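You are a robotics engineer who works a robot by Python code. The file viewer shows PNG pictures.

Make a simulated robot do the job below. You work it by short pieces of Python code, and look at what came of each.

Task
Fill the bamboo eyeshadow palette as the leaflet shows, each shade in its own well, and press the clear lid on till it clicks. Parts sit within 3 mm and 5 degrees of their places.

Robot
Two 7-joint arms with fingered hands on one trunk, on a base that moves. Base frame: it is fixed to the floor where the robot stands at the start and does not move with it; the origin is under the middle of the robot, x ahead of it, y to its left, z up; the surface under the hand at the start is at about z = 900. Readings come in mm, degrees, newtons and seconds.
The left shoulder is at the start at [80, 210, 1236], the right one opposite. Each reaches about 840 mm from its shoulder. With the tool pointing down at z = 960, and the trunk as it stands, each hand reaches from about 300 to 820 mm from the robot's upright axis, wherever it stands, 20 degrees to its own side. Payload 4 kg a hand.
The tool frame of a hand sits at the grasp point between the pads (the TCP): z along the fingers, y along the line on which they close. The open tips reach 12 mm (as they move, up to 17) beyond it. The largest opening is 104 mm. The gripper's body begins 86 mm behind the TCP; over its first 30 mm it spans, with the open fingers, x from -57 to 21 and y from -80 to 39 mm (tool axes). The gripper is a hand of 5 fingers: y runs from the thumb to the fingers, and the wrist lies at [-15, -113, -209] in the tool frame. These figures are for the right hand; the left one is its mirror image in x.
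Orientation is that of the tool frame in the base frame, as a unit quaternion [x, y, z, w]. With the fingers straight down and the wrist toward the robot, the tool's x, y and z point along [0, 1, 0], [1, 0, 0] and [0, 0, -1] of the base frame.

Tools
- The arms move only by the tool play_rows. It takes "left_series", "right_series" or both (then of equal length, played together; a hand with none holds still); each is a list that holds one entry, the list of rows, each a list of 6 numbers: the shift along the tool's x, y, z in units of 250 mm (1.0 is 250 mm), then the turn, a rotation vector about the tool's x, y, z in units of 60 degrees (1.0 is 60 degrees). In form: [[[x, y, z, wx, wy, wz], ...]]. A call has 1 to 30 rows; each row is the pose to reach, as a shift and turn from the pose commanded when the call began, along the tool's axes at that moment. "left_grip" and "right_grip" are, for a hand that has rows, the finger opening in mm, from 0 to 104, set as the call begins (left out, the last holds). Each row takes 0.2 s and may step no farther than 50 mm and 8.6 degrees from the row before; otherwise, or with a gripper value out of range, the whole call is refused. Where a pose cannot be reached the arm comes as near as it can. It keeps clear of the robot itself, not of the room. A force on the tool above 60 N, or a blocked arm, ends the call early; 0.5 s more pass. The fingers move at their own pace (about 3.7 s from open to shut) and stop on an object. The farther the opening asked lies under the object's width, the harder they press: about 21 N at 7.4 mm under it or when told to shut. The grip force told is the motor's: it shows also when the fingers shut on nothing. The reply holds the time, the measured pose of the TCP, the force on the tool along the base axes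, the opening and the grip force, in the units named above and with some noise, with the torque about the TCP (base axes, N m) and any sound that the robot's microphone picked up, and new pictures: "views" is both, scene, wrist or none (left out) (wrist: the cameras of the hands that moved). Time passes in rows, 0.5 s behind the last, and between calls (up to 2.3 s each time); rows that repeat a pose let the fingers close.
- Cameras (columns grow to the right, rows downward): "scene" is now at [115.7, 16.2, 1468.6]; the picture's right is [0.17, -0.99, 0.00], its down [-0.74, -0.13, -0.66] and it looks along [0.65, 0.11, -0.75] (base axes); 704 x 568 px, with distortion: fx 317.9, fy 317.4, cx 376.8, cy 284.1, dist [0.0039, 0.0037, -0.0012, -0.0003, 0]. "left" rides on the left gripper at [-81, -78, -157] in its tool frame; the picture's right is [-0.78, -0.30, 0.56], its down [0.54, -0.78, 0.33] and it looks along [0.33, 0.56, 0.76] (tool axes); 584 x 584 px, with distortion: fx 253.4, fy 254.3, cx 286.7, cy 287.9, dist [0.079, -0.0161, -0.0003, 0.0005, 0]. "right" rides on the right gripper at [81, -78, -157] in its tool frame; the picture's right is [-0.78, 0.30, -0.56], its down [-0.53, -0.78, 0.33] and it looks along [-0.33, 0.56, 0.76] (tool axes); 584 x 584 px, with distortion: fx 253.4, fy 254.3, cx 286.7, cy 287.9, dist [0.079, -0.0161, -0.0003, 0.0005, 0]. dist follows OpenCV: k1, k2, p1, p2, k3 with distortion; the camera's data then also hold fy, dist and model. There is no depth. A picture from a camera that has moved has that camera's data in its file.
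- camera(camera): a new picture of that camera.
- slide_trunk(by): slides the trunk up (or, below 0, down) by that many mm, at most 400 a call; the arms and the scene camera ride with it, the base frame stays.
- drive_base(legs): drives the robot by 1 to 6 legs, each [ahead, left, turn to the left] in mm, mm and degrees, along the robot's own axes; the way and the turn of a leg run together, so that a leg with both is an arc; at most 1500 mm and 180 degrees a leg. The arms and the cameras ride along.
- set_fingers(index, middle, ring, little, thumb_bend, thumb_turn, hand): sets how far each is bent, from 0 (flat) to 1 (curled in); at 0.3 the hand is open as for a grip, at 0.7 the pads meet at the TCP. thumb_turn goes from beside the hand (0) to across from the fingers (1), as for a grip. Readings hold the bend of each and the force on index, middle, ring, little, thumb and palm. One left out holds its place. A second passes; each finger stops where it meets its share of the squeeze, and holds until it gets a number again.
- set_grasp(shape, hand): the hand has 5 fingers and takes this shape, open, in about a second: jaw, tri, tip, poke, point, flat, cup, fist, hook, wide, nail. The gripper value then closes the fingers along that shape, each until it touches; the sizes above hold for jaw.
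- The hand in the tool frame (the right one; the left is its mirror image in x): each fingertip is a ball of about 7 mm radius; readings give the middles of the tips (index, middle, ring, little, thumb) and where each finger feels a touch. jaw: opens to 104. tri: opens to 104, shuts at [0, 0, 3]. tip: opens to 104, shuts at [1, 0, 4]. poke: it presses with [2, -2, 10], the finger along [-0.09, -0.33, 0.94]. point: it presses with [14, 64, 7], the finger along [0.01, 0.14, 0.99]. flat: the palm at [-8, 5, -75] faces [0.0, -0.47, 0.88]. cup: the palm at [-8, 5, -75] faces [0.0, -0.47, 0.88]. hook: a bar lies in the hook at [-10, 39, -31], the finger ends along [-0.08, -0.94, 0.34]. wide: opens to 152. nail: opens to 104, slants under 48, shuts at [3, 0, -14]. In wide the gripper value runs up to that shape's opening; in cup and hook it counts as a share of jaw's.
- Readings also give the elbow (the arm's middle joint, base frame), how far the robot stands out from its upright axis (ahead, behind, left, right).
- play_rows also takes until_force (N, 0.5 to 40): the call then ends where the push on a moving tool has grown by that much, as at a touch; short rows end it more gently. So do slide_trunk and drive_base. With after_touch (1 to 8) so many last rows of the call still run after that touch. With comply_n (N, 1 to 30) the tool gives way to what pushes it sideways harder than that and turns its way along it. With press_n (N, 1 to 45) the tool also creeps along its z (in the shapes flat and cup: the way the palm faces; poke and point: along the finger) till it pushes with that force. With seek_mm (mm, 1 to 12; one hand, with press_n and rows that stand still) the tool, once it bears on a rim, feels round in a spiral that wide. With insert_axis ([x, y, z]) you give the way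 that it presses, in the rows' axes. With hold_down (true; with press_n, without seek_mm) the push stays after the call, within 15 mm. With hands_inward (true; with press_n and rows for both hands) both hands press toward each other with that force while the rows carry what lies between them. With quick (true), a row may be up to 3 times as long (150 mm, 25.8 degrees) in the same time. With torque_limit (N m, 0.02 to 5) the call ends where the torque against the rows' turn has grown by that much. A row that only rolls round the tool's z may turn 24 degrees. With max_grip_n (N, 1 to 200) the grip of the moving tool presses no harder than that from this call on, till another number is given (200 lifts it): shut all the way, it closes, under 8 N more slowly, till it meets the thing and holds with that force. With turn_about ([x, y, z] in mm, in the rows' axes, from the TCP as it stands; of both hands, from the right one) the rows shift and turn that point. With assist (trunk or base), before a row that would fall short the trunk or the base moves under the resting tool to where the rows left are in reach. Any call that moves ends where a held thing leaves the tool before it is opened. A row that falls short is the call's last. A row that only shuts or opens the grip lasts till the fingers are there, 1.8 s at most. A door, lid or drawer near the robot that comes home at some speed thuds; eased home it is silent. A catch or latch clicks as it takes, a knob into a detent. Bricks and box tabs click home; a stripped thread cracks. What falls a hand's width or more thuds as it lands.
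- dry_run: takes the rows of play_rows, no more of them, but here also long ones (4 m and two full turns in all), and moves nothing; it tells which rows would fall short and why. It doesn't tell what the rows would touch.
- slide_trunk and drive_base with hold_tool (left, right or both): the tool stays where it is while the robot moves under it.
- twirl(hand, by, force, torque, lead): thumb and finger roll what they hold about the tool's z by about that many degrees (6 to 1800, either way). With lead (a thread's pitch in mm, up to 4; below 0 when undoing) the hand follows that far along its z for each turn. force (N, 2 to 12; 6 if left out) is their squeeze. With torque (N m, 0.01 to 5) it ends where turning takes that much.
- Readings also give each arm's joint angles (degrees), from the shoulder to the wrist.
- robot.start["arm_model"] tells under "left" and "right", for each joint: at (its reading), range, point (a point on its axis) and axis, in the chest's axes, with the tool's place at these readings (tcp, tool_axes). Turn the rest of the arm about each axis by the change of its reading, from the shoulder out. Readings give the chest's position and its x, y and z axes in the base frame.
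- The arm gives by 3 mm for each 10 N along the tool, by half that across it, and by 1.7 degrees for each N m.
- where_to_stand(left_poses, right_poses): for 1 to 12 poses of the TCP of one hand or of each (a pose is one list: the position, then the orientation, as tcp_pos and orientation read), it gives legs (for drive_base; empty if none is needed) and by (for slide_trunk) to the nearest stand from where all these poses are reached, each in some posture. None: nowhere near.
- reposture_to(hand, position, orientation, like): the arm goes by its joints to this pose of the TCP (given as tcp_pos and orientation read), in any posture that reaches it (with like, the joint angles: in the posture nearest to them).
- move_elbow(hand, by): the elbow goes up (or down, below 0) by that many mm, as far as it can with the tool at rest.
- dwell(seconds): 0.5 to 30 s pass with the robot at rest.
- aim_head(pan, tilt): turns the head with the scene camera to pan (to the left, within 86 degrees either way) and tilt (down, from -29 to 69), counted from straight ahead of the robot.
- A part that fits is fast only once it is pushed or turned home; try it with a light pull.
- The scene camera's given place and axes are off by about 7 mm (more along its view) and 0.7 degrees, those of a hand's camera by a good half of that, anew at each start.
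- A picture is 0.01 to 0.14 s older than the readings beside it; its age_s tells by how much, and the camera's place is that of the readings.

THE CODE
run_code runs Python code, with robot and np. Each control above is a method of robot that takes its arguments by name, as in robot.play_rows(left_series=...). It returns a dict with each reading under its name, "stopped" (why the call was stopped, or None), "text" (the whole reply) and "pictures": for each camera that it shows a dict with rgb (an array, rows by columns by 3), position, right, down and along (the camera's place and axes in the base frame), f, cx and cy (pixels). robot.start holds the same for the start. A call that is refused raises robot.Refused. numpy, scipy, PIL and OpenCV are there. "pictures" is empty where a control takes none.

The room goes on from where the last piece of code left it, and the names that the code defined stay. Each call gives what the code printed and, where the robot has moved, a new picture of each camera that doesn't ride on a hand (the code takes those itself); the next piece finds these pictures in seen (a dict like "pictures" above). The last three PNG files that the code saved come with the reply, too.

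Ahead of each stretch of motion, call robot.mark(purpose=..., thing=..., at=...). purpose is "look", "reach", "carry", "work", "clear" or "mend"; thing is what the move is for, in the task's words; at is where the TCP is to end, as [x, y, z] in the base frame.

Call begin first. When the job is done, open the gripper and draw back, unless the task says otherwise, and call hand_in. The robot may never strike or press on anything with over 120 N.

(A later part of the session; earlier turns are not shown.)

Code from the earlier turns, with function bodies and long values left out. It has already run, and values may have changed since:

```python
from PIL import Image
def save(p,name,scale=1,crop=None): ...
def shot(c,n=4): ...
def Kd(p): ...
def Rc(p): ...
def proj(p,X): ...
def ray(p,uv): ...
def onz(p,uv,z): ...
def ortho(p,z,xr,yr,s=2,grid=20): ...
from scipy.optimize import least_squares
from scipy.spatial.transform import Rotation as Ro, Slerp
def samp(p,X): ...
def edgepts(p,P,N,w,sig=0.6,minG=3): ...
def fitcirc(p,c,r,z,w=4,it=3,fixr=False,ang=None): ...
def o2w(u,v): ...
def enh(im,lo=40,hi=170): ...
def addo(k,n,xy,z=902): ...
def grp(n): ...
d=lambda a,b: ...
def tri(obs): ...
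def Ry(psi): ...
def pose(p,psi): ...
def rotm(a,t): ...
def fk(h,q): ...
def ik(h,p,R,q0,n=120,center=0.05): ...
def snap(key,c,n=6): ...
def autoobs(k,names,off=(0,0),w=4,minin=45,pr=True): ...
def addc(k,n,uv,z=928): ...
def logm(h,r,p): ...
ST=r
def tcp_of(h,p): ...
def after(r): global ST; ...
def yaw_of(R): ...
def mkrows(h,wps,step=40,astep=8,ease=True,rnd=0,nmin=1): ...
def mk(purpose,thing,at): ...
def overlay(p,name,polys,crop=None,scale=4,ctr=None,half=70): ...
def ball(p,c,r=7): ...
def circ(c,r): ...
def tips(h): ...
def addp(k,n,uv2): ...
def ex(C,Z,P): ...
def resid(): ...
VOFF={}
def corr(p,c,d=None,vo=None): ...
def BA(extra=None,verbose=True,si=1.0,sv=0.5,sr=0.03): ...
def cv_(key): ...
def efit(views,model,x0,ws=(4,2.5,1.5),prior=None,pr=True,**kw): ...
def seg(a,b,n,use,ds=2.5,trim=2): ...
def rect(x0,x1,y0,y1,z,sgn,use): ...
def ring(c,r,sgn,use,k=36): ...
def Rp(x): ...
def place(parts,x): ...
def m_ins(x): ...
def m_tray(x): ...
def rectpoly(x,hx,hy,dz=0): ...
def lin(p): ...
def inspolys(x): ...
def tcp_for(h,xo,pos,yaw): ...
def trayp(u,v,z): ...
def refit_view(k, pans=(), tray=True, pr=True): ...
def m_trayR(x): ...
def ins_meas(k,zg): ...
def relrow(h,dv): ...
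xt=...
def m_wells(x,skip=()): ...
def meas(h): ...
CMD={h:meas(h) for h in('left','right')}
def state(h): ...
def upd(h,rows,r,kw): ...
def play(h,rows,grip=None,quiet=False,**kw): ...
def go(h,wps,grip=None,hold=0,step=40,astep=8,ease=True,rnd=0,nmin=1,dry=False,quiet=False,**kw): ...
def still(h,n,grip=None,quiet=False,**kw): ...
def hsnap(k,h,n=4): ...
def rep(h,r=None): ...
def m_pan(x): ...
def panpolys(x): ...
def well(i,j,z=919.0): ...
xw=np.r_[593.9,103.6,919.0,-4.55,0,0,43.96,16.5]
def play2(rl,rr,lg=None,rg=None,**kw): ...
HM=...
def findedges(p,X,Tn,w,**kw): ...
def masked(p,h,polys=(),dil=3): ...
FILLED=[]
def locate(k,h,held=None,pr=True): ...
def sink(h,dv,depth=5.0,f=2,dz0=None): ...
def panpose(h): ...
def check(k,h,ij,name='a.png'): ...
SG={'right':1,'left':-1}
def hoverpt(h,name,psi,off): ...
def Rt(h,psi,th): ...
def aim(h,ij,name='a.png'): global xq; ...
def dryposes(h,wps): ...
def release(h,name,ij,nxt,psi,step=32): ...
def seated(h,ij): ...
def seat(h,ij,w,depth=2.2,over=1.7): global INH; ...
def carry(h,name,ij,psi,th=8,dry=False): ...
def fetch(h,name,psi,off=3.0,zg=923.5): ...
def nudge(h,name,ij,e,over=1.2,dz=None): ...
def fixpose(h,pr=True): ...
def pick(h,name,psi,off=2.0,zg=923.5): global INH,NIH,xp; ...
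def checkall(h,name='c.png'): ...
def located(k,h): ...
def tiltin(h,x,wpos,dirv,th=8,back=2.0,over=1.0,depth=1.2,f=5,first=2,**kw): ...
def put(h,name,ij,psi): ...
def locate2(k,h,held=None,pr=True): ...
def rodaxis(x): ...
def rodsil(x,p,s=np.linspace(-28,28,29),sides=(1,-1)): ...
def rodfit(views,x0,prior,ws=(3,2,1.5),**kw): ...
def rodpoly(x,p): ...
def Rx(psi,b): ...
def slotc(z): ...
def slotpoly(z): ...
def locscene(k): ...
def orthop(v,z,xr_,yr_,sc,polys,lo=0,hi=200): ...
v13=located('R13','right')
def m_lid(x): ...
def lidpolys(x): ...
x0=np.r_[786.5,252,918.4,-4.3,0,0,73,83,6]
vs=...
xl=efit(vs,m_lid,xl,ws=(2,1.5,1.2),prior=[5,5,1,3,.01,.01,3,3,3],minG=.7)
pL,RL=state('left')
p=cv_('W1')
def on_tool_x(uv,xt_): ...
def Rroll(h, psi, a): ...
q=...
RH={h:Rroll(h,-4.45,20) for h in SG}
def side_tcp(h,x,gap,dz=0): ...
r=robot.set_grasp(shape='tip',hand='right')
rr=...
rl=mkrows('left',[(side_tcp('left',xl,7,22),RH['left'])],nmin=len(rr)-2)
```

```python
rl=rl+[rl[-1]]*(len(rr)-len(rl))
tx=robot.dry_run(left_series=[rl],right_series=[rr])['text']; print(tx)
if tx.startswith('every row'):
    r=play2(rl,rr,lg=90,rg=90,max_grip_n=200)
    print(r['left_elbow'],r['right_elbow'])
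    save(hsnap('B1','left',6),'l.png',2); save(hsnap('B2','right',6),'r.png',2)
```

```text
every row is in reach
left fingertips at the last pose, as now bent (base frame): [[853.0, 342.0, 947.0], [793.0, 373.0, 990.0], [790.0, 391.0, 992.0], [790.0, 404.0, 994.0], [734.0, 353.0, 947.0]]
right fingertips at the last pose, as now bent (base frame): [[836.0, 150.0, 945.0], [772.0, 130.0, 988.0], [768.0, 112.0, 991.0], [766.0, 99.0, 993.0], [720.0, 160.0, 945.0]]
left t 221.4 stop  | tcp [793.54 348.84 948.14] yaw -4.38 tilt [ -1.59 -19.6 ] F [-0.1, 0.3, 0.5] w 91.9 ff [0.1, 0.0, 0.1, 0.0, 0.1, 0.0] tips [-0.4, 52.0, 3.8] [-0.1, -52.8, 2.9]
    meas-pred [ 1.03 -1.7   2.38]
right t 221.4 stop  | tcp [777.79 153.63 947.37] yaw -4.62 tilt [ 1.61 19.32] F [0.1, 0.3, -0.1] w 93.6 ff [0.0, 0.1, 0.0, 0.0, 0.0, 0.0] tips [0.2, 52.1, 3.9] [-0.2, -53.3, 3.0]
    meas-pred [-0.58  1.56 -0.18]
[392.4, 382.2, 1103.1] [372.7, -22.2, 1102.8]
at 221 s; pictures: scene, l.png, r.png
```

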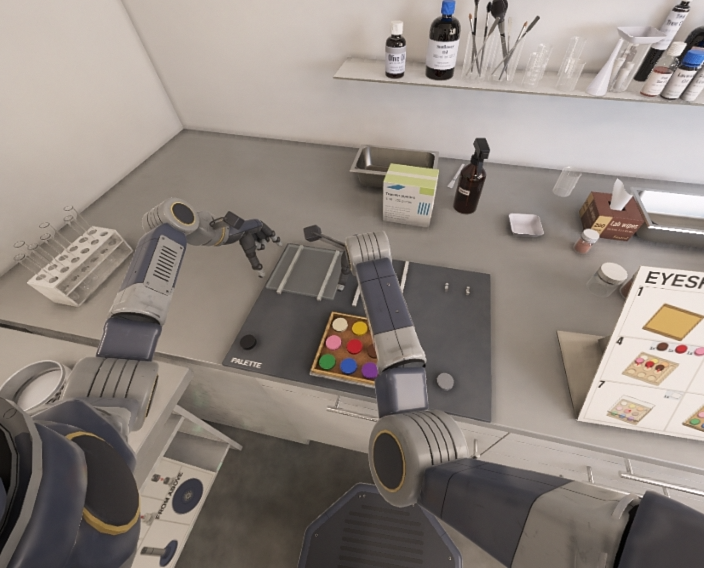

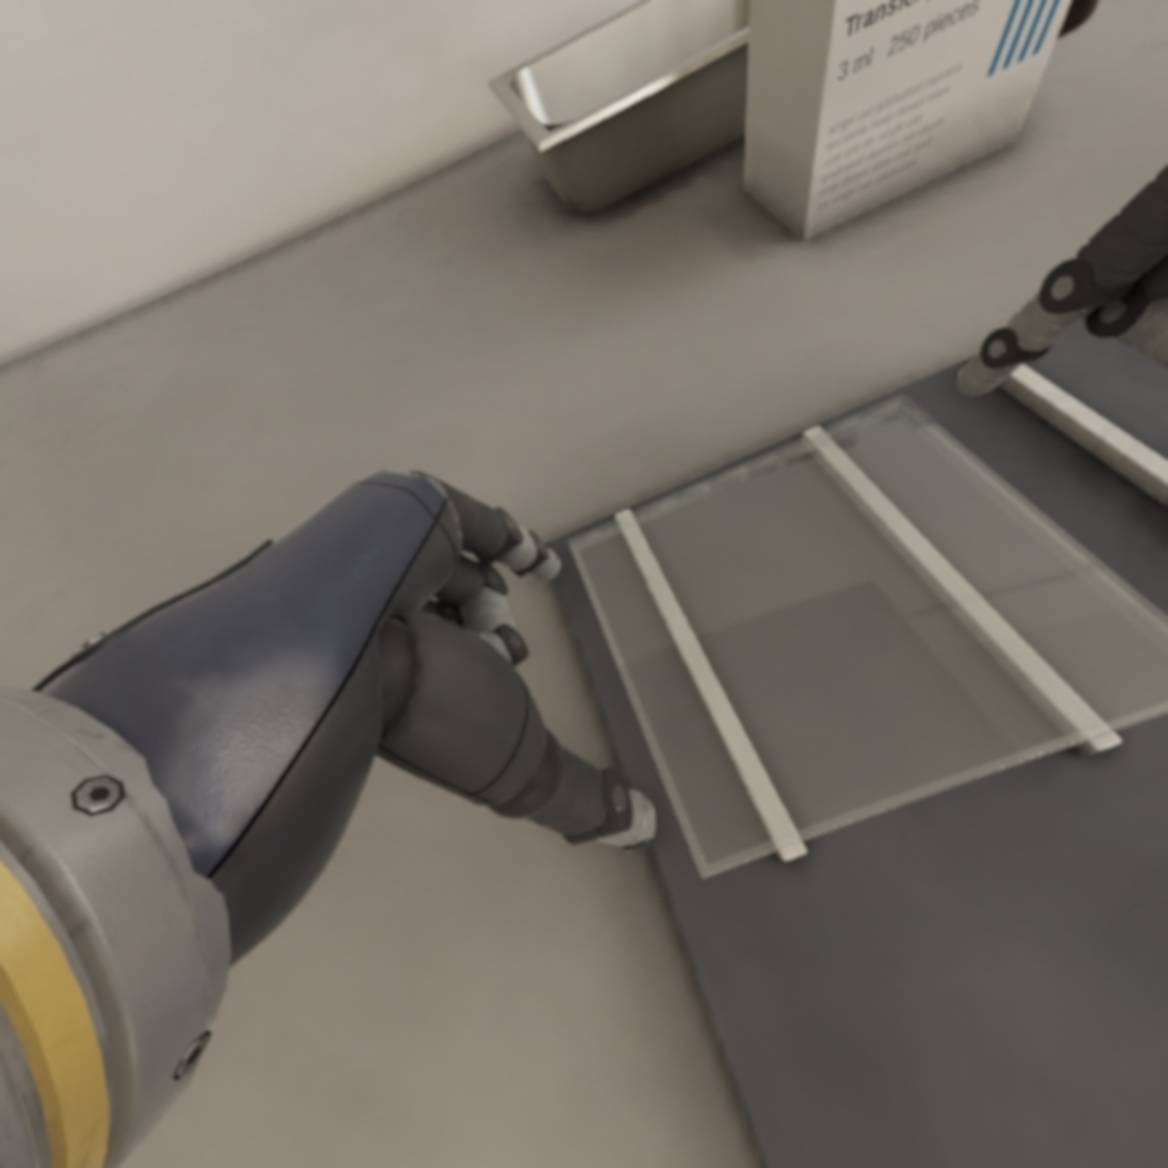

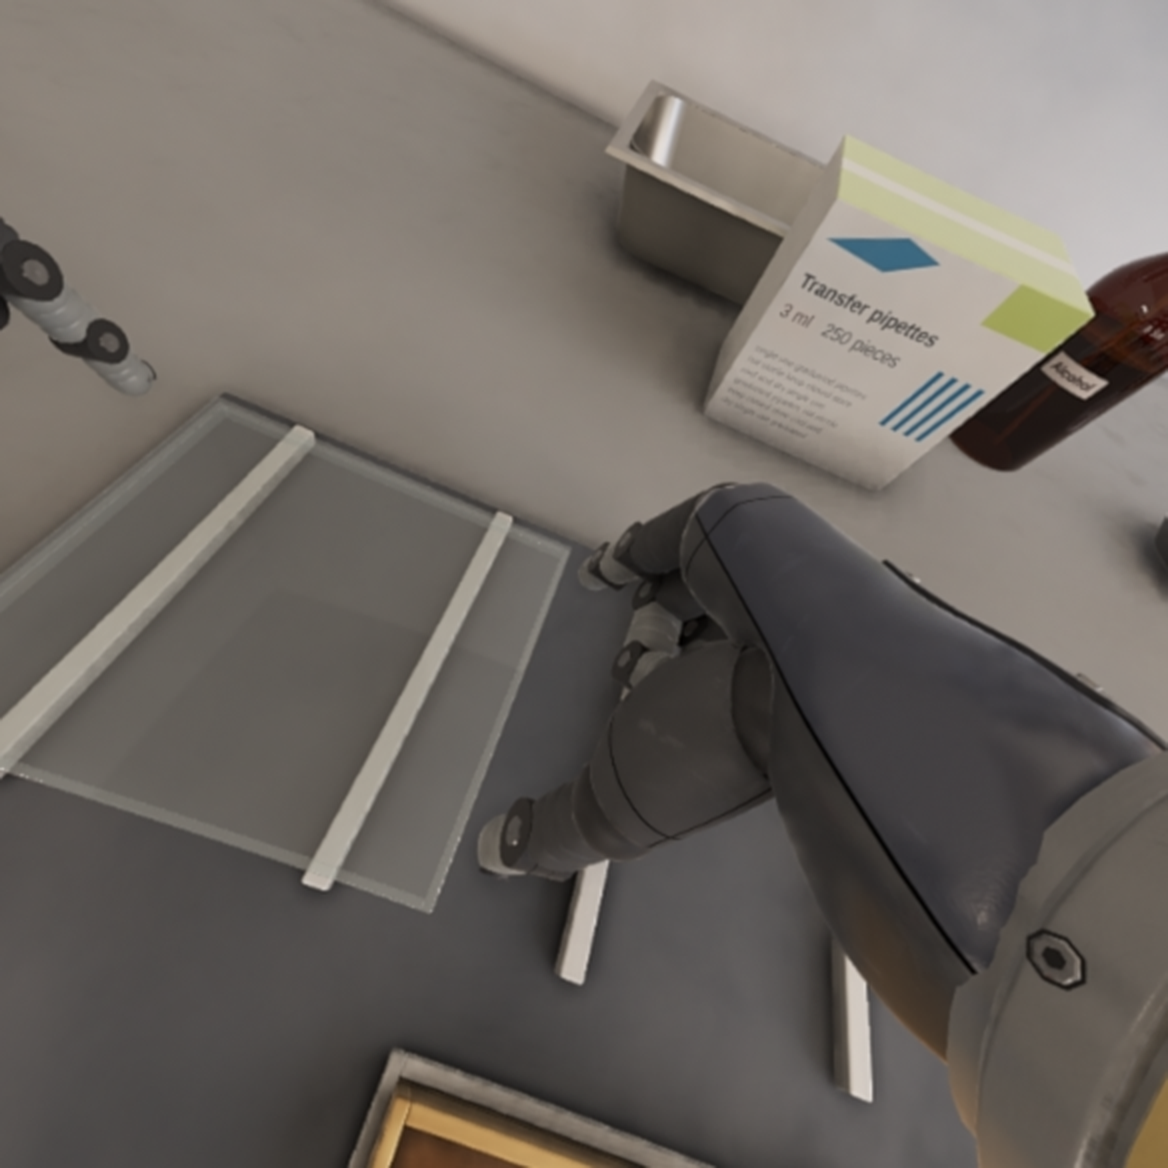

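```python
def dense(X,n=30):
    X=np.r_[X,X[:1]]; return np.concatenate([np.linspace(X[i],X[i+1],n) for i in range(len(X)-1)])
HMo={h:HM[h].copy() for h in HM}
HM['right']=np.array([(572,585),(590,545),(700,476),(775,474),(1168,735),(1168,1168),(995,1168),(942,1000),(775,808),(640,862),(570,885),(475,880),(472,825),(580,770),(615,700),(608,650),(632,600)])/2
HM['left']=np.c_[570-HM['right'][:,0],HM['right'][:,1]-12]
def lidview(h,x0,k=None,prior=[4,4,3,1,.01,.01,.01,.01,.01],ws=(4,2,1.5)):
    k=k or 'lv'+h; p=hsnap(k,h,5)
    x=efit([masked(p,h)],m_lid,x0,ws=ws,prior=prior,minG=.6,pr=False)
    q=dict(p); q['rgb']=enh(q['rgb'],40,190)
    return x,overlay(q,None,[dense(X) for X in lidpolys(x)],crop=(0,150,350,530) if h=='right' else (234,150,584,530),scale=2)
def fixbylid():
    ims=[]
    for h in('left','right'):
        x,im=lidview(h,xl); ims.append(im); p0,Ra=state(h); print(h,'lid seen - model',x[:4]-xl[:4],'meas',meas(h)[0]-(p0-(x[:3]-xl[:3])))
        CMD[h]=(p0-(x[:3]-xl[:3]),Ra); print('   tips in lid frame',[(Rp(xl).T@(t-xl[:3])) for t in tips(h)])
    Image.fromarray(np.hstack(ims)).save('a.png')
fixbylid()
```

```text
left lid seen - model [ 0.54  0.4  -0.8   0.13] meas [ 1.26 -0.79  0.87]
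   tips in lid frame [array([52.44, 95.85, 26.73]), array([-52.36,  96.31,  27.64])]
right lid seen - model [-1.29 -1.54  0.58  0.04] meas [-1.7  -0.45  0.45]
   tips in lid frame [array([ 53.67, -94.95,  24.54]), array([-51.74, -95.32,  25.15])]
at 221 s; pictures: a.png
```

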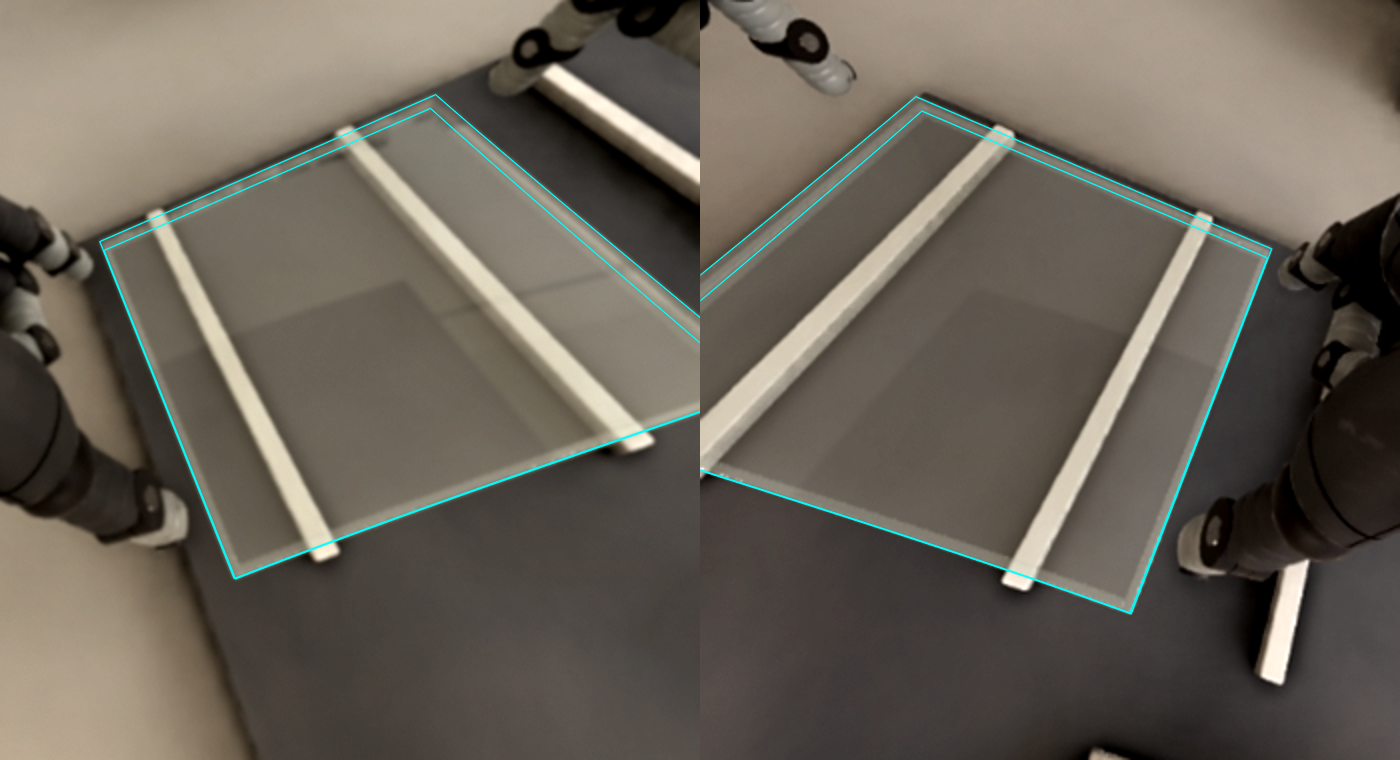

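```python
def go2(wl,wr,step=30,hold=0,rnd=0,ease=True,**kw):
    n=max(len(mkrows('left',wl,step,rnd=rnd,ease=ease)),len(mkrows('right',wr,step,rnd=rnd,ease=ease)))
    rl=mkrows('left',wl,step,nmin=n,rnd=rnd,ease=ease); rr=mkrows('right',wr,step,nmin=n,rnd=rnd,ease=ease)
    return play2(rl+[rl[-1]]*hold,rr+[rr[-1]]*hold,**kw)
r=go2([(side_tcp('left',xl,2.5),RH['left'])],[(side_tcp('right',xl,2.5),RH['right'])],step=9)
fixbylid()
r=go2([(side_tcp('left',xl,-4),RH['left'])],[(side_tcp('right',xl,-4),RH['right'])],step=1.6,hold=2,ease=False)
ims=[]
for h in('left','right'):
    x,im=lidview(h,xl); ims.append(im); print(h,x[:4]-xl[:4],[(Rp(x).T@(t-x[:3])) for t in tips(h)])
Image.fromarray(np.hstack(ims)).save('a.png')
```

```text
left t 222.9 stop  | tcp [793.67 344.73 925.61] yaw -4.48 tilt [ -1.62 -19.58] F [-0.1, 0.6, -1.0] w 91.9 ff [0.0, 0.0, 0.1, 0.0, 0.0, 0.0] tips [-0.4, 52.0, 3.8] [-0.1, -52.8, 2.9]
    meas-pred [ 2.63 -0.43  0.6 ]
right t 222.9 stop  | tcp [777.68 157.61 925.31] yaw -4.70 tilt [ 1.55 19.63] F [0.6, 0.3, 0.4] w 93.6 ff [0.0, 0.1, 0.0, 0.1, 0.0, 0.0] tips [0.2, 52.1, 3.9] [-0.2, -53.3, 3.0]
    meas-pred [-2.1  -0.11 -0.4 ]
left lid seen - model [ 0.41 -0.04 -0.84 -0.04] meas [ 2.25 -0.34 -0.42]
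   tips in lid frame [array([52.98, 92.12,  4.23]), array([-51.82,  92.77,   5.14])]
right lid seen - model [ 0.74  0.05  0.27 -0.14] meas [-0.73 -0.03 -0.01]
   tips in lid frame [array([ 51.34, -92.78,   2.69]), array([-54.06, -93.  ,   3.51])]
left t 224.7 stop  | tcp [792.68 339.09 924.88] yaw -4.40 tilt [ -1.68 -19.47] F [-0.2, 4.0, -0.6] w 88.2 ff [2.1, 0.0, 0.0, 0.0, 2.0, 0.1] tips [-0.4, 52.0, 3.8] [1.2, -52.0, 3.5]
    left_mean force [-0.03, 4.11, 0.09]
    left_touch [[-5.1, 52.4, 6.2], None, None, None, [-5.1, -53.0, 4.8]]
    meas-pred [ 0.99  2.34 -1.81]
right t 224.7 stop  | tcp [778.9  163.34 925.46] yaw -4.44 tilt [ 1.52 19.52] F [1.2, -4.9, 0.1] w 90.4 ff [2.9, 0.0, 0.0, 0.1, 1.3, 0.0] tips [-1.5, 41.2, 5.8] [-1.9, -42.3, 4.5]
    right_mean force [0.13, -4.17, 0.22]
    right_touch [[3.6, 42.0, 8.0], None, None, None, [5.4, -42.4, 6.9]]
    meas-pred [ 0.27 -2.63  0.11]
left [-0.95 -2.09  0.03 -0.12] [array([53.43, 88.75,  2.54]), array([-50.57,  90.06,   2.63])]
right [ 0.75  1.16 -0.07 -0.15] [array([ 41.51, -88.7 ,   0.87]), array([-41.99, -89.75,   1.95])]
at 225 s; pictures: scene, a.png
```

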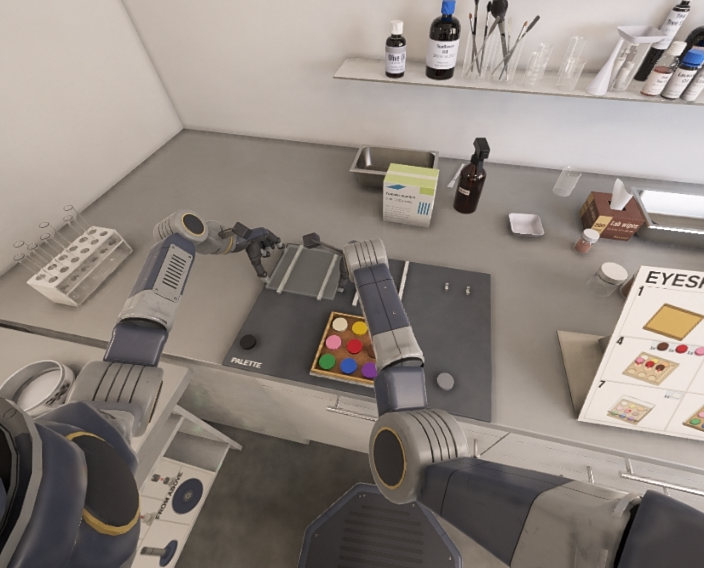

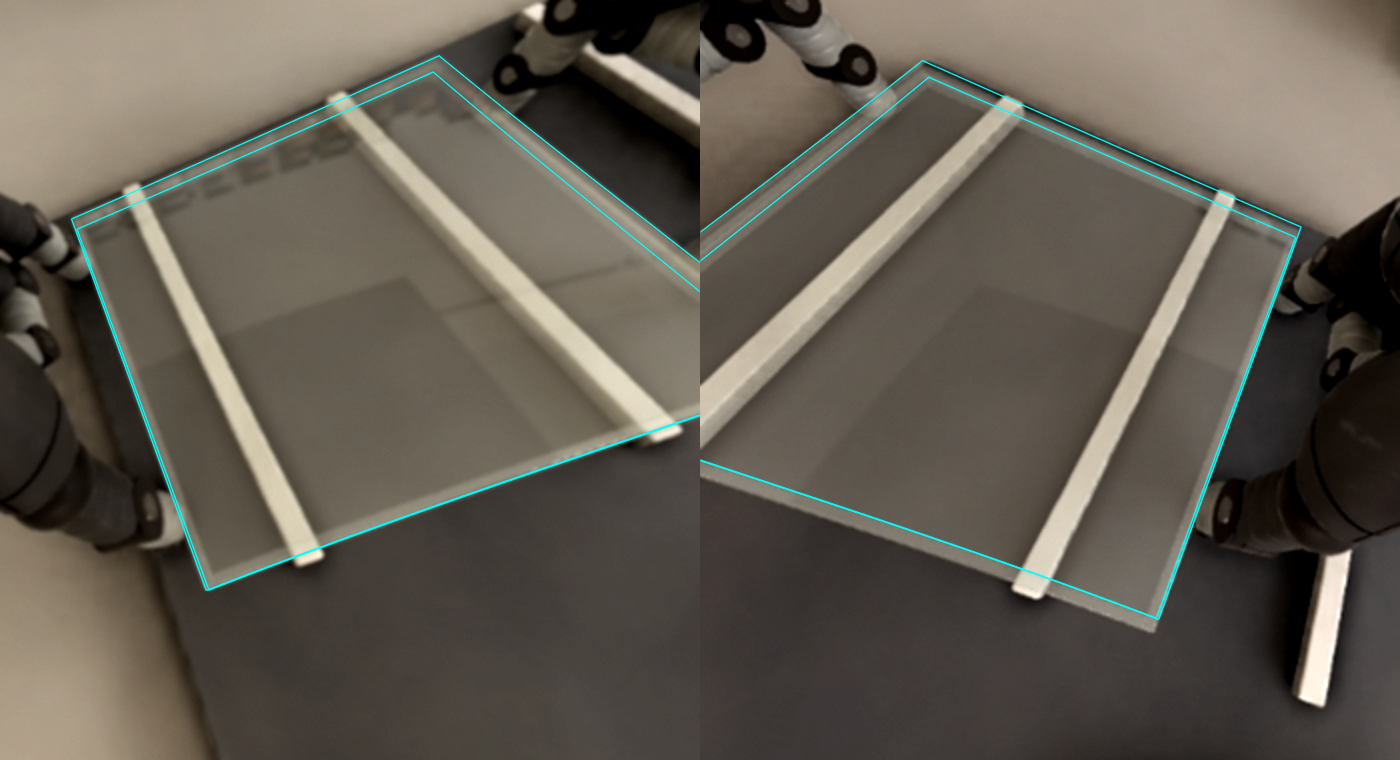

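```python
def both_rel(dvs,**kw): return play2([relrow('left',v) for v in dvs],[relrow('right',v) for v in dvs],**kw)
mk("carry","clear lid",side_tcp('right',np.r_[xt[:2],926.6,xt[3],0,0,xl[6:]],-2))
r=both_rel([[0,0,3],[0,0,8],[0,0,14],[0,0,19]])
ims=[]
for h in('left','right'):
    x0=xl.copy(); x0[:3]+=[-1.5,0,19]
    x,im=lidview(h,x0,prior=[4,4,3,1,1,1,.01,.01,.01],ws=(6,4,2,1.5)); ims.append(im); print(h,x[:6]-xl[:6],[(Rp(x).T@(t-x[:3])) for t in tips(h)])
Image.fromarray(np.hstack(ims)).save('a.png')
```

```text
left t 226.0 stop  | tcp [792.63 339.56 943.78] yaw -4.30 tilt [ -1.59 -19.43] F [0.4, 4.6, -0.9] w 89.2 ff [2.1, 0.0, 0.1, 0.1, 2.3, 0.0] tips [-0.4, 52.0, 3.8] [-1.3, -53.3, 2.8]
    left_touch [[-5.1, 52.7, 4.9], None, None, None, [-6.8, -53.5, 5.3]]
    meas-pred [-0.15  1.6  -0.35]
right t 226.0 stop  | tcp [778.98 162.54 944.86] yaw -4.33 tilt [ 1.38 19.41] F [0.3, -5.3, -0.6] w 92.9 ff [2.3, 0.0, 0.0, 0.0, 2.3, 0.0] tips [-1.0, 49.0, 5.3] [-3.5, -49.5, 4.1]
    right_touch [[3.7, 49.6, 6.9], None, None, None, [2.7, -48.7, 6.4]]
    meas-pred [ 0.26 -2.66  1.33]
left [ 1.03 -2.25 14.62  0.94 -2.17  4.47] [array([52.2 , 87.9 , 14.62]), array([-52.91,  88.96,   8.22])]
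right [-0.36 -1.81 14.44  0.7   4.42 -0.18] [array([ 49.02, -86.03,  13.07]), array([-49.51, -87.75,  13.45])]
at 226 s; pictures: scene, a.png
```

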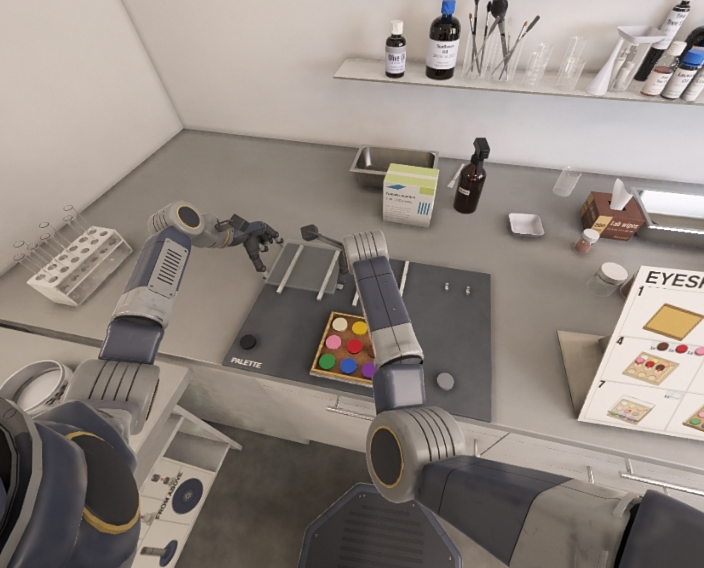

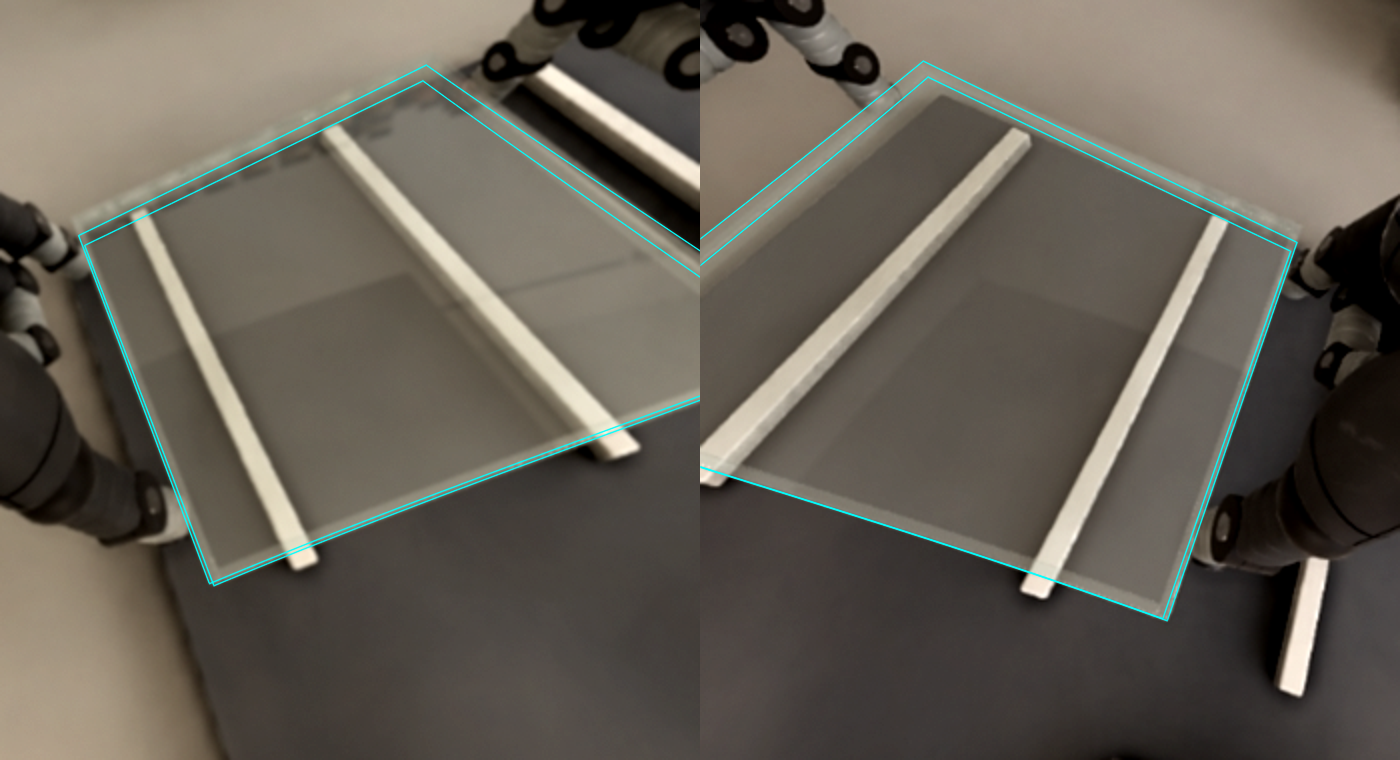

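```python
dv=np.r_[xt[:2]-xl[:2]+[0.7,0],0]
u=np.linspace(0,1,15)[1:]; s_=u-np.sin(2*np.pi*u)/(2*np.pi)*0.6
dvs=[dv*a+[0,0,2*np.sin(np.pi*a)-5.5*np.clip((b-.8)/.2,0,1)] for a,b in zip(s_,u)]
tx=robot.dry_run(left_series=[[relrow('left',v) for v in dvs]],right_series=[[relrow('right',v) for v in dvs]])['text']; print(tx[:200])
if tx.startswith('every row'):
    r=both_rel(dvs)
    save(hsnap('B3','left',8),'l.png',2); save(hsnap('B4','right',8),'r.png',2); snap('S40','scene',6)
```

```text
every row is in reach
left fingertips at the last pose, as now bent (base frame): [[653.0, 175.0, 933.0], [600.0, 205.0, 978.0], [598.0, 224.0, 980.0], [598.0, 237.0, 983.0], [549.0, 183.0, 934.0]]
ri
left t 229.3 stop  | tcp [601.96 181.67 938.66] yaw -4.44 tilt [ -1.55 -19.31] F [-0.5, 3.4, 0.4] w 85.3 ff [1.6, 0.0, 0.0, 0.0, 2.1, 0.1] tips [1.0, 41.2, 6.1] [2.2, -42.2, 4.8]
    left_touch [[-5.3, 41.1, 6.4], None, None, None, [-3.2, -41.6, 9.2]]
    meas-pred [-0.75  2.19  1.26]
right t 229.3 stop  | tcp [588.72   3.2  939.14] yaw -4.41 tilt [ 1.33 19.46] F [0.9, -3.9, -0.5] w 87.9 ff [2.6, 0.0, 0.0, 0.0, 0.5, 0.0] tips [-0.8, 45.0, 4.8] [-0.5, -44.9, 4.3]
    right_touch [[4.0, 45.6, 6.7], None, None, None, [4.8, -45.1, 9.3]]
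    meas-pred [ 0.62 -2.61 -0.73]
at 229 s; pictures: scene, l.png, r.png
```

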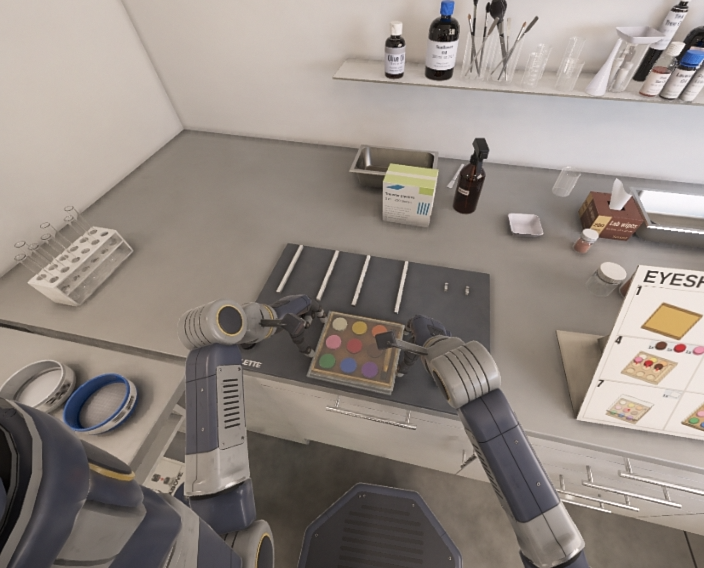

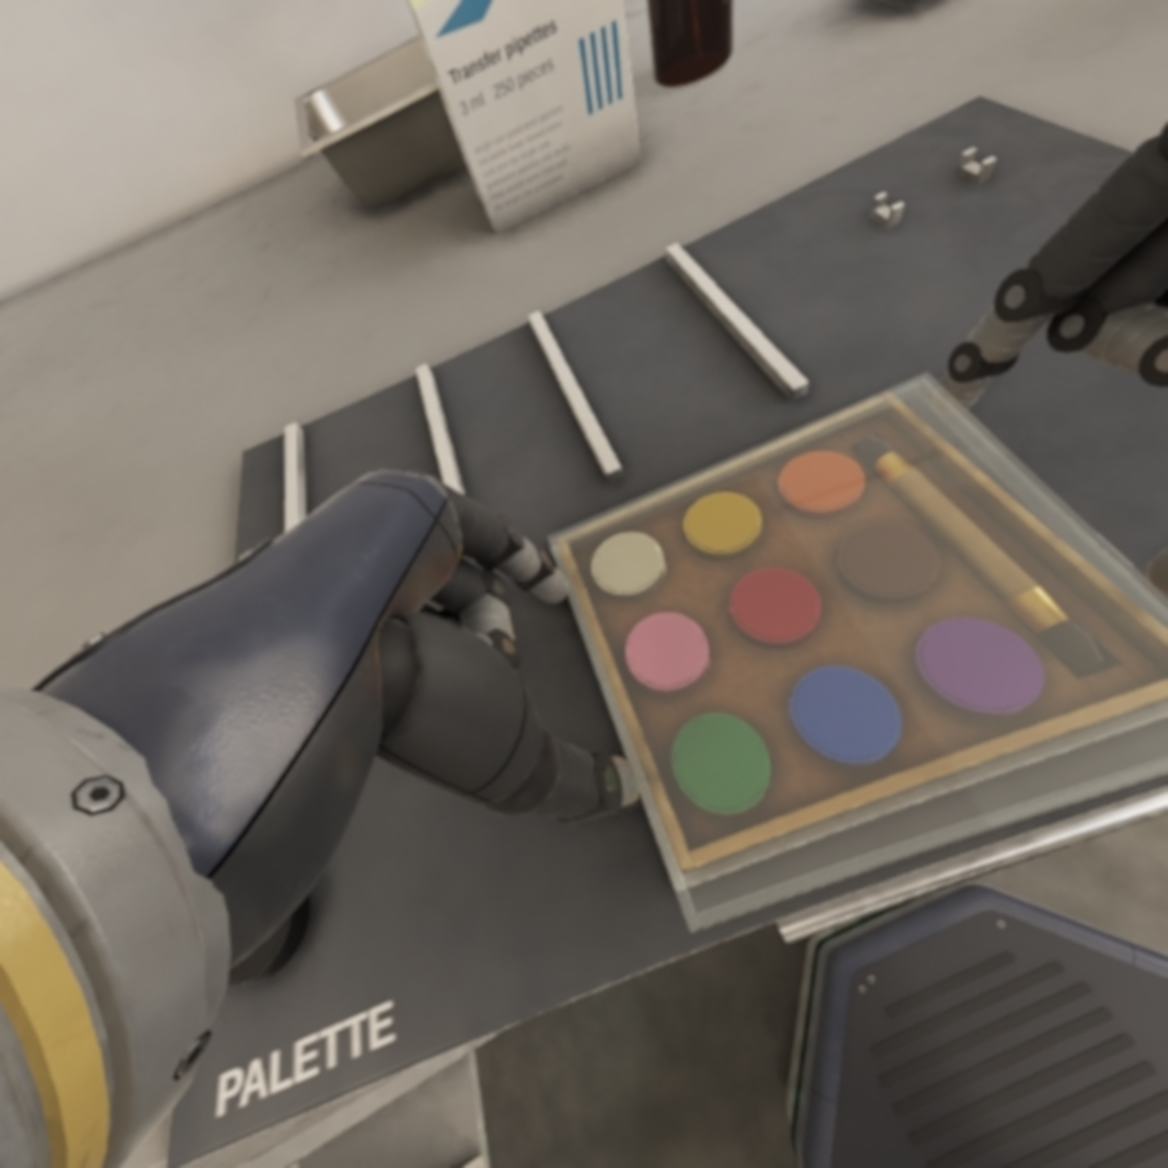

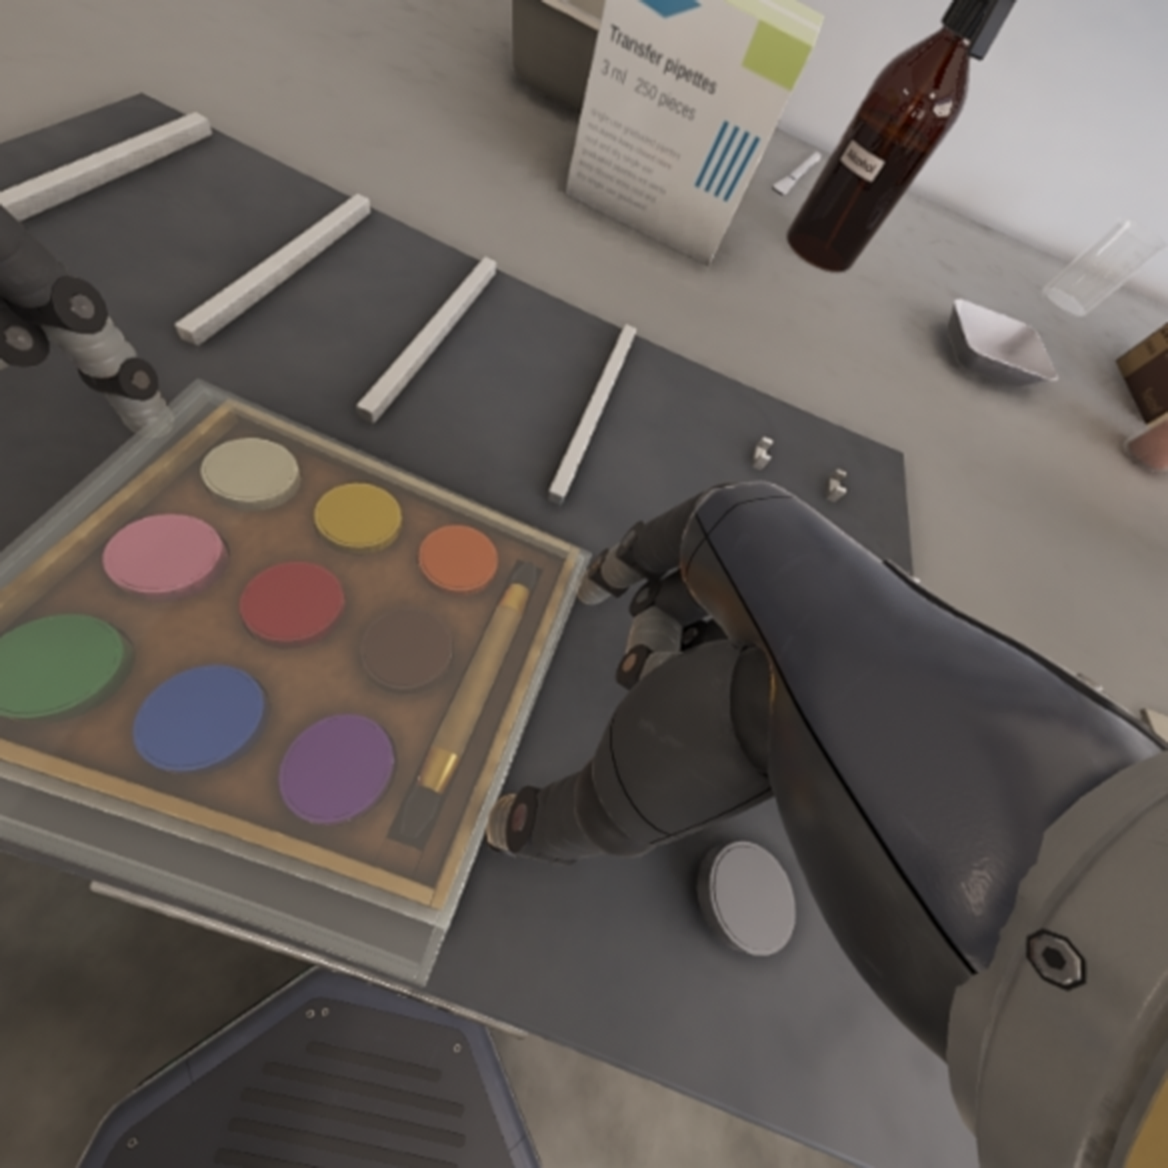

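```python
def loctray(k,h):
    p=cv_(k); c=xw[:3].copy(); base=[np.concatenate(a) for a in zip(*([place(rect(-65.9,65.9,-75.9,75.9,0,-1,-1)+rect(-70.1,70.1,-80.1,80.1,0,1,-1),xt)]+[ring(PANPOS[ij],16,1,-1,36) for ij in FILLED]))]
    def model(x):
        R=Rp(x); return (base[0]-c)@R.T+c+x[:3],base[1]@R.T,base[2]@R.T,base[3]
    xl_=efit([masked(p,h)],model,np.zeros(6),ws=(3,2,1.5,1.2),prior=[2,2,2,.2,.05,.05],minG=.7,pr=False)
    R=Rp(xl_); q=dict(p); q['position']=R.T@(p['position']-c-xl_[:3])+c
    for a in('right','down','along'): q[a]=R.T@p[a]
    print(h,'view shift',xl_); return q
PANPOS={ij:well(*ij,z=924.5) for ij in FILLED}
def trip(obs):
    A=np.zeros((3,3)); b=np.zeros(3)
    for p,uv in obs:
        v=ray(p,uv)[0]; M=np.eye(3)-np.outer(v,v); A+=M; b+=M@p['position']
    return np.linalg.solve(A,b)
vL=loctray('B3','left'); vR=loctray('B4','right')
cs=[(vL,0,(548,537)),(vL,1,(927,372)),(vL,3,(692,932)),(vR,0,(199,379)),(vR,1,(592,553)),(vR,2,(424,987))]
s=least_squares(lambda x:np.concatenate([proj(v,rectpoly(x,xl[6],xl[7],8)[i])[0]-(np.array(uv)/2-.25) for v,i,uv in cs]),np.r_[xt[:3],xt[3],0,0]); print(s.x,s.fun)
def lidfit(x0,ws=(2,1.5,1.2)):
    x=efit([masked(vL,'left'),masked(vR,'right')],m_lid,x0,ws=ws,prior=[3,3,3,2,2,2,.01,.01,.01],minG=.6)
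    print('lid in tray frame',Rp(xt).T@(x[:3]-xt[:3]),'yaw',x[3]-xt[3],'corner z',rectpoly(x,x[6],x[7])[:,2])
    ims=[overlay(v,None,[dense(X) for X in lidpolys(x)+[rectpoly(xt,70.1,80.1)]],crop=cr,scale=3) for v,cr in((vL,(264,170,584,510)),(vR,(0,170,320,510)))]
    Image.fromarray(ims[0]).save('a.png'); Image.fromarray(ims[1]).save('b.png'); return x
xL=lidfit(np.r_[s.x,xl[6:]])
for h,v,k in(('left',vL,'B3'),('right',vR,'B4')): print(h,[Rp(xL).T@(t+v['position']-cv_(k)['position']-xL[:3]) for t in tips(h)])
```

```text
left view shift [ 0.54 -0.16 -1.05 -0.21  0.01 -0.11]
right view shift [-0.89  0.39 -0.   -0.32 -0.03  0.  ]
[582.22  93.07 926.53  -4.98  -0.58  -4.93] [-0.49  0.17  0.3  -0.15 -0.77 -0.06 -0.51  0.39  0.3   0.64  0.66 -0.03]
fit [582.14  93.26 925.57  -4.96  -1.43  -4.68  72.9   83.19   8.  ] sd [0.02 0.03 0.06 0.02 0.04 0.08 0.01 0.01 0.01] n 251 inl 223
lid in tray frame [-11.71  -0.38  -0.93] yaw -0.5961291800169155 corner z [930.18 933.14 920.97 918.  ]
left [array([53.51, 88.81,  5.29]), array([-29.54,  89.54,  13.17])]
right [array([ 61.11, -88.71,   1.92]), array([-28.4 , -89.54,  10.27])]
at 229 s; pictures: a.png, b.png
```

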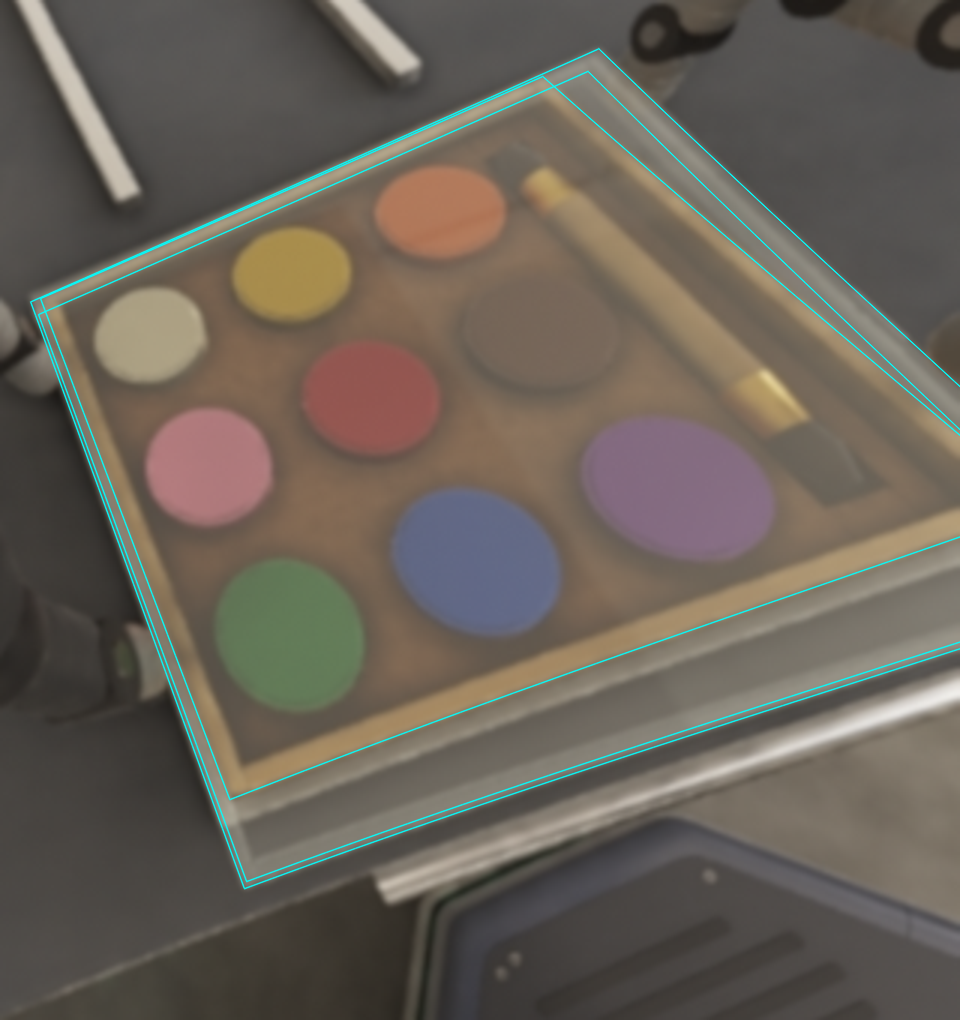

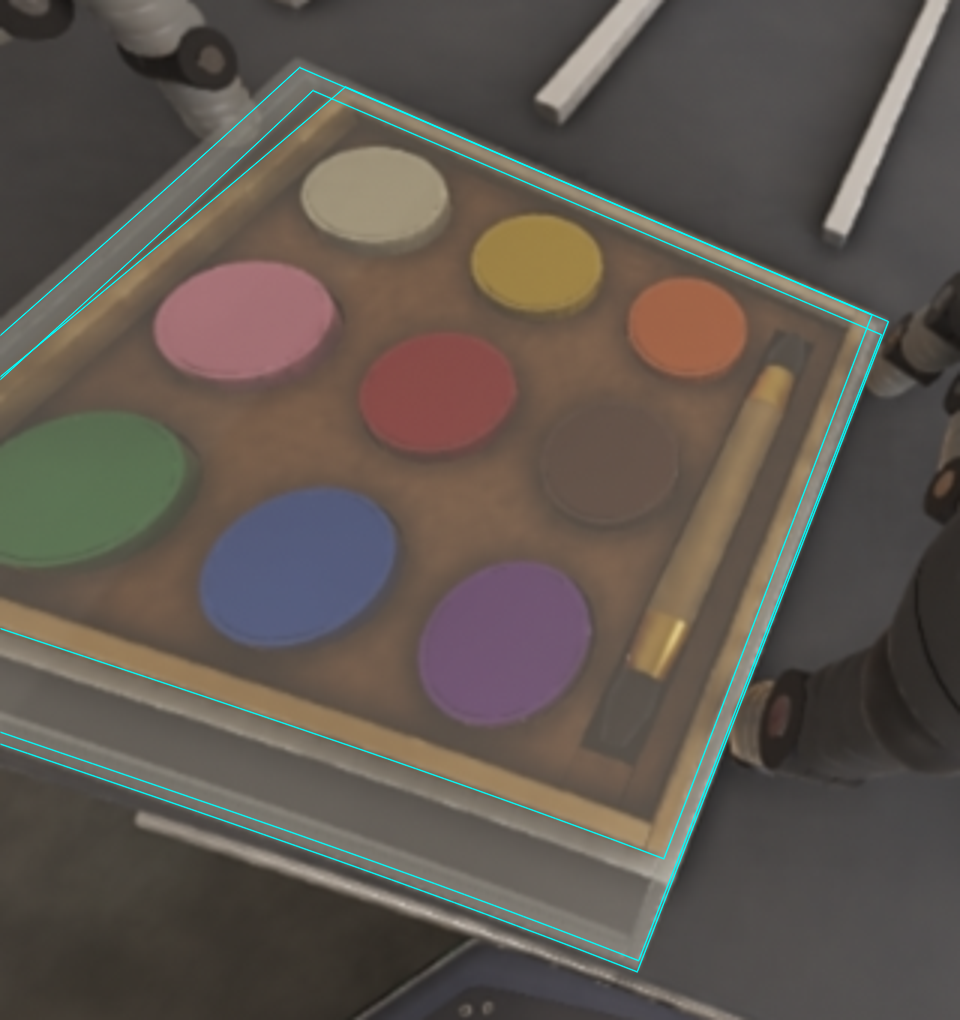

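```python
for h in('right','left'):
    r=robot.set_fingers(hand=h,little=float(ST[h+'_bend'][3])); after(r)
rep('left'); rep('right')
def lidnow(x0,ws=(3,2,1.5,1.2)):
    global vL,vR,xL
    hsnap('B3','left',8); hsnap('B4','right',8); vL=loctray('B3','left'); vR=loctray('B4','right')
    xL=lidfit(x0,ws)
    for h,v,k in(('left',vL,'B3'),('right',vR,'B4')): print(h,[Rp(xL).T@(t+v['position']-cv_(k)['position']-xL[:3]) for t in tips(h)])
lidnow(np.r_[s.x,xl[6:]],ws=(5,3,2,1.5))
```

```text
left t 231.2 stop  | tcp [601.96 181.67 938.66] yaw -4.44 tilt [ -1.55 -19.31] F [0.3, 3.1, 0.5] w 84.6 ff [1.9, 0.0, 0.0, 0.0, 1.5, 0.1] tips [0.3, 48.8, 3.6] [1.0, -49.5, 3.1]
    left_mean force [0.01, 3.19, 0.23]
    left_touch [[-4.4, 49.2, 6.7], None, None, None, [-2.4, -53.4, 10.3]]
right t 231.2 stop  | tcp [588.72   3.2  939.14] yaw -4.41 tilt [ 1.33 19.46] F [-0.8, -2.0, 0.2] w 74.7 ff [2.1, 0.1, 0.1, 0.1, 0.9, 0.0] tips [-1.0, 46.1, 6.4] [-0.5, -44.8, 4.8]
    right_mean force [-0.48, -2.91, 0.15]
    right_touch [[3.3, 44.9, 7.5], None, None, None, [4.5, -45.2, 7.9]]
left view shift [ 1.23  0.12 -0.82 -0.22  0.   -0.07]
right view shift [-0.97 -0.05 -0.15 -0.28 -0.03  0.  ]
fit [581.85  93.75 926.64  -4.55  -0.74  -4.56  72.9   83.19   8.  ] sd [0.04 0.04 0.06 0.03 0.05 0.09 0.01 0.01 0.01] n 198 inl 153
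lid in tray frame [-12.05   0.08   0.14] yaw -0.1873237355087074 corner z [931.94 933.04 921.34 920.24]
left [array([61.27, 87.86,  5.06]), array([-36.69,  88.47,  13.29])]
right [array([ 61.73, -88.7 ,   0.56]), array([-28.71, -89.03,   9.81])]
at 231 s; pictures: scene, a.png, b.png
```

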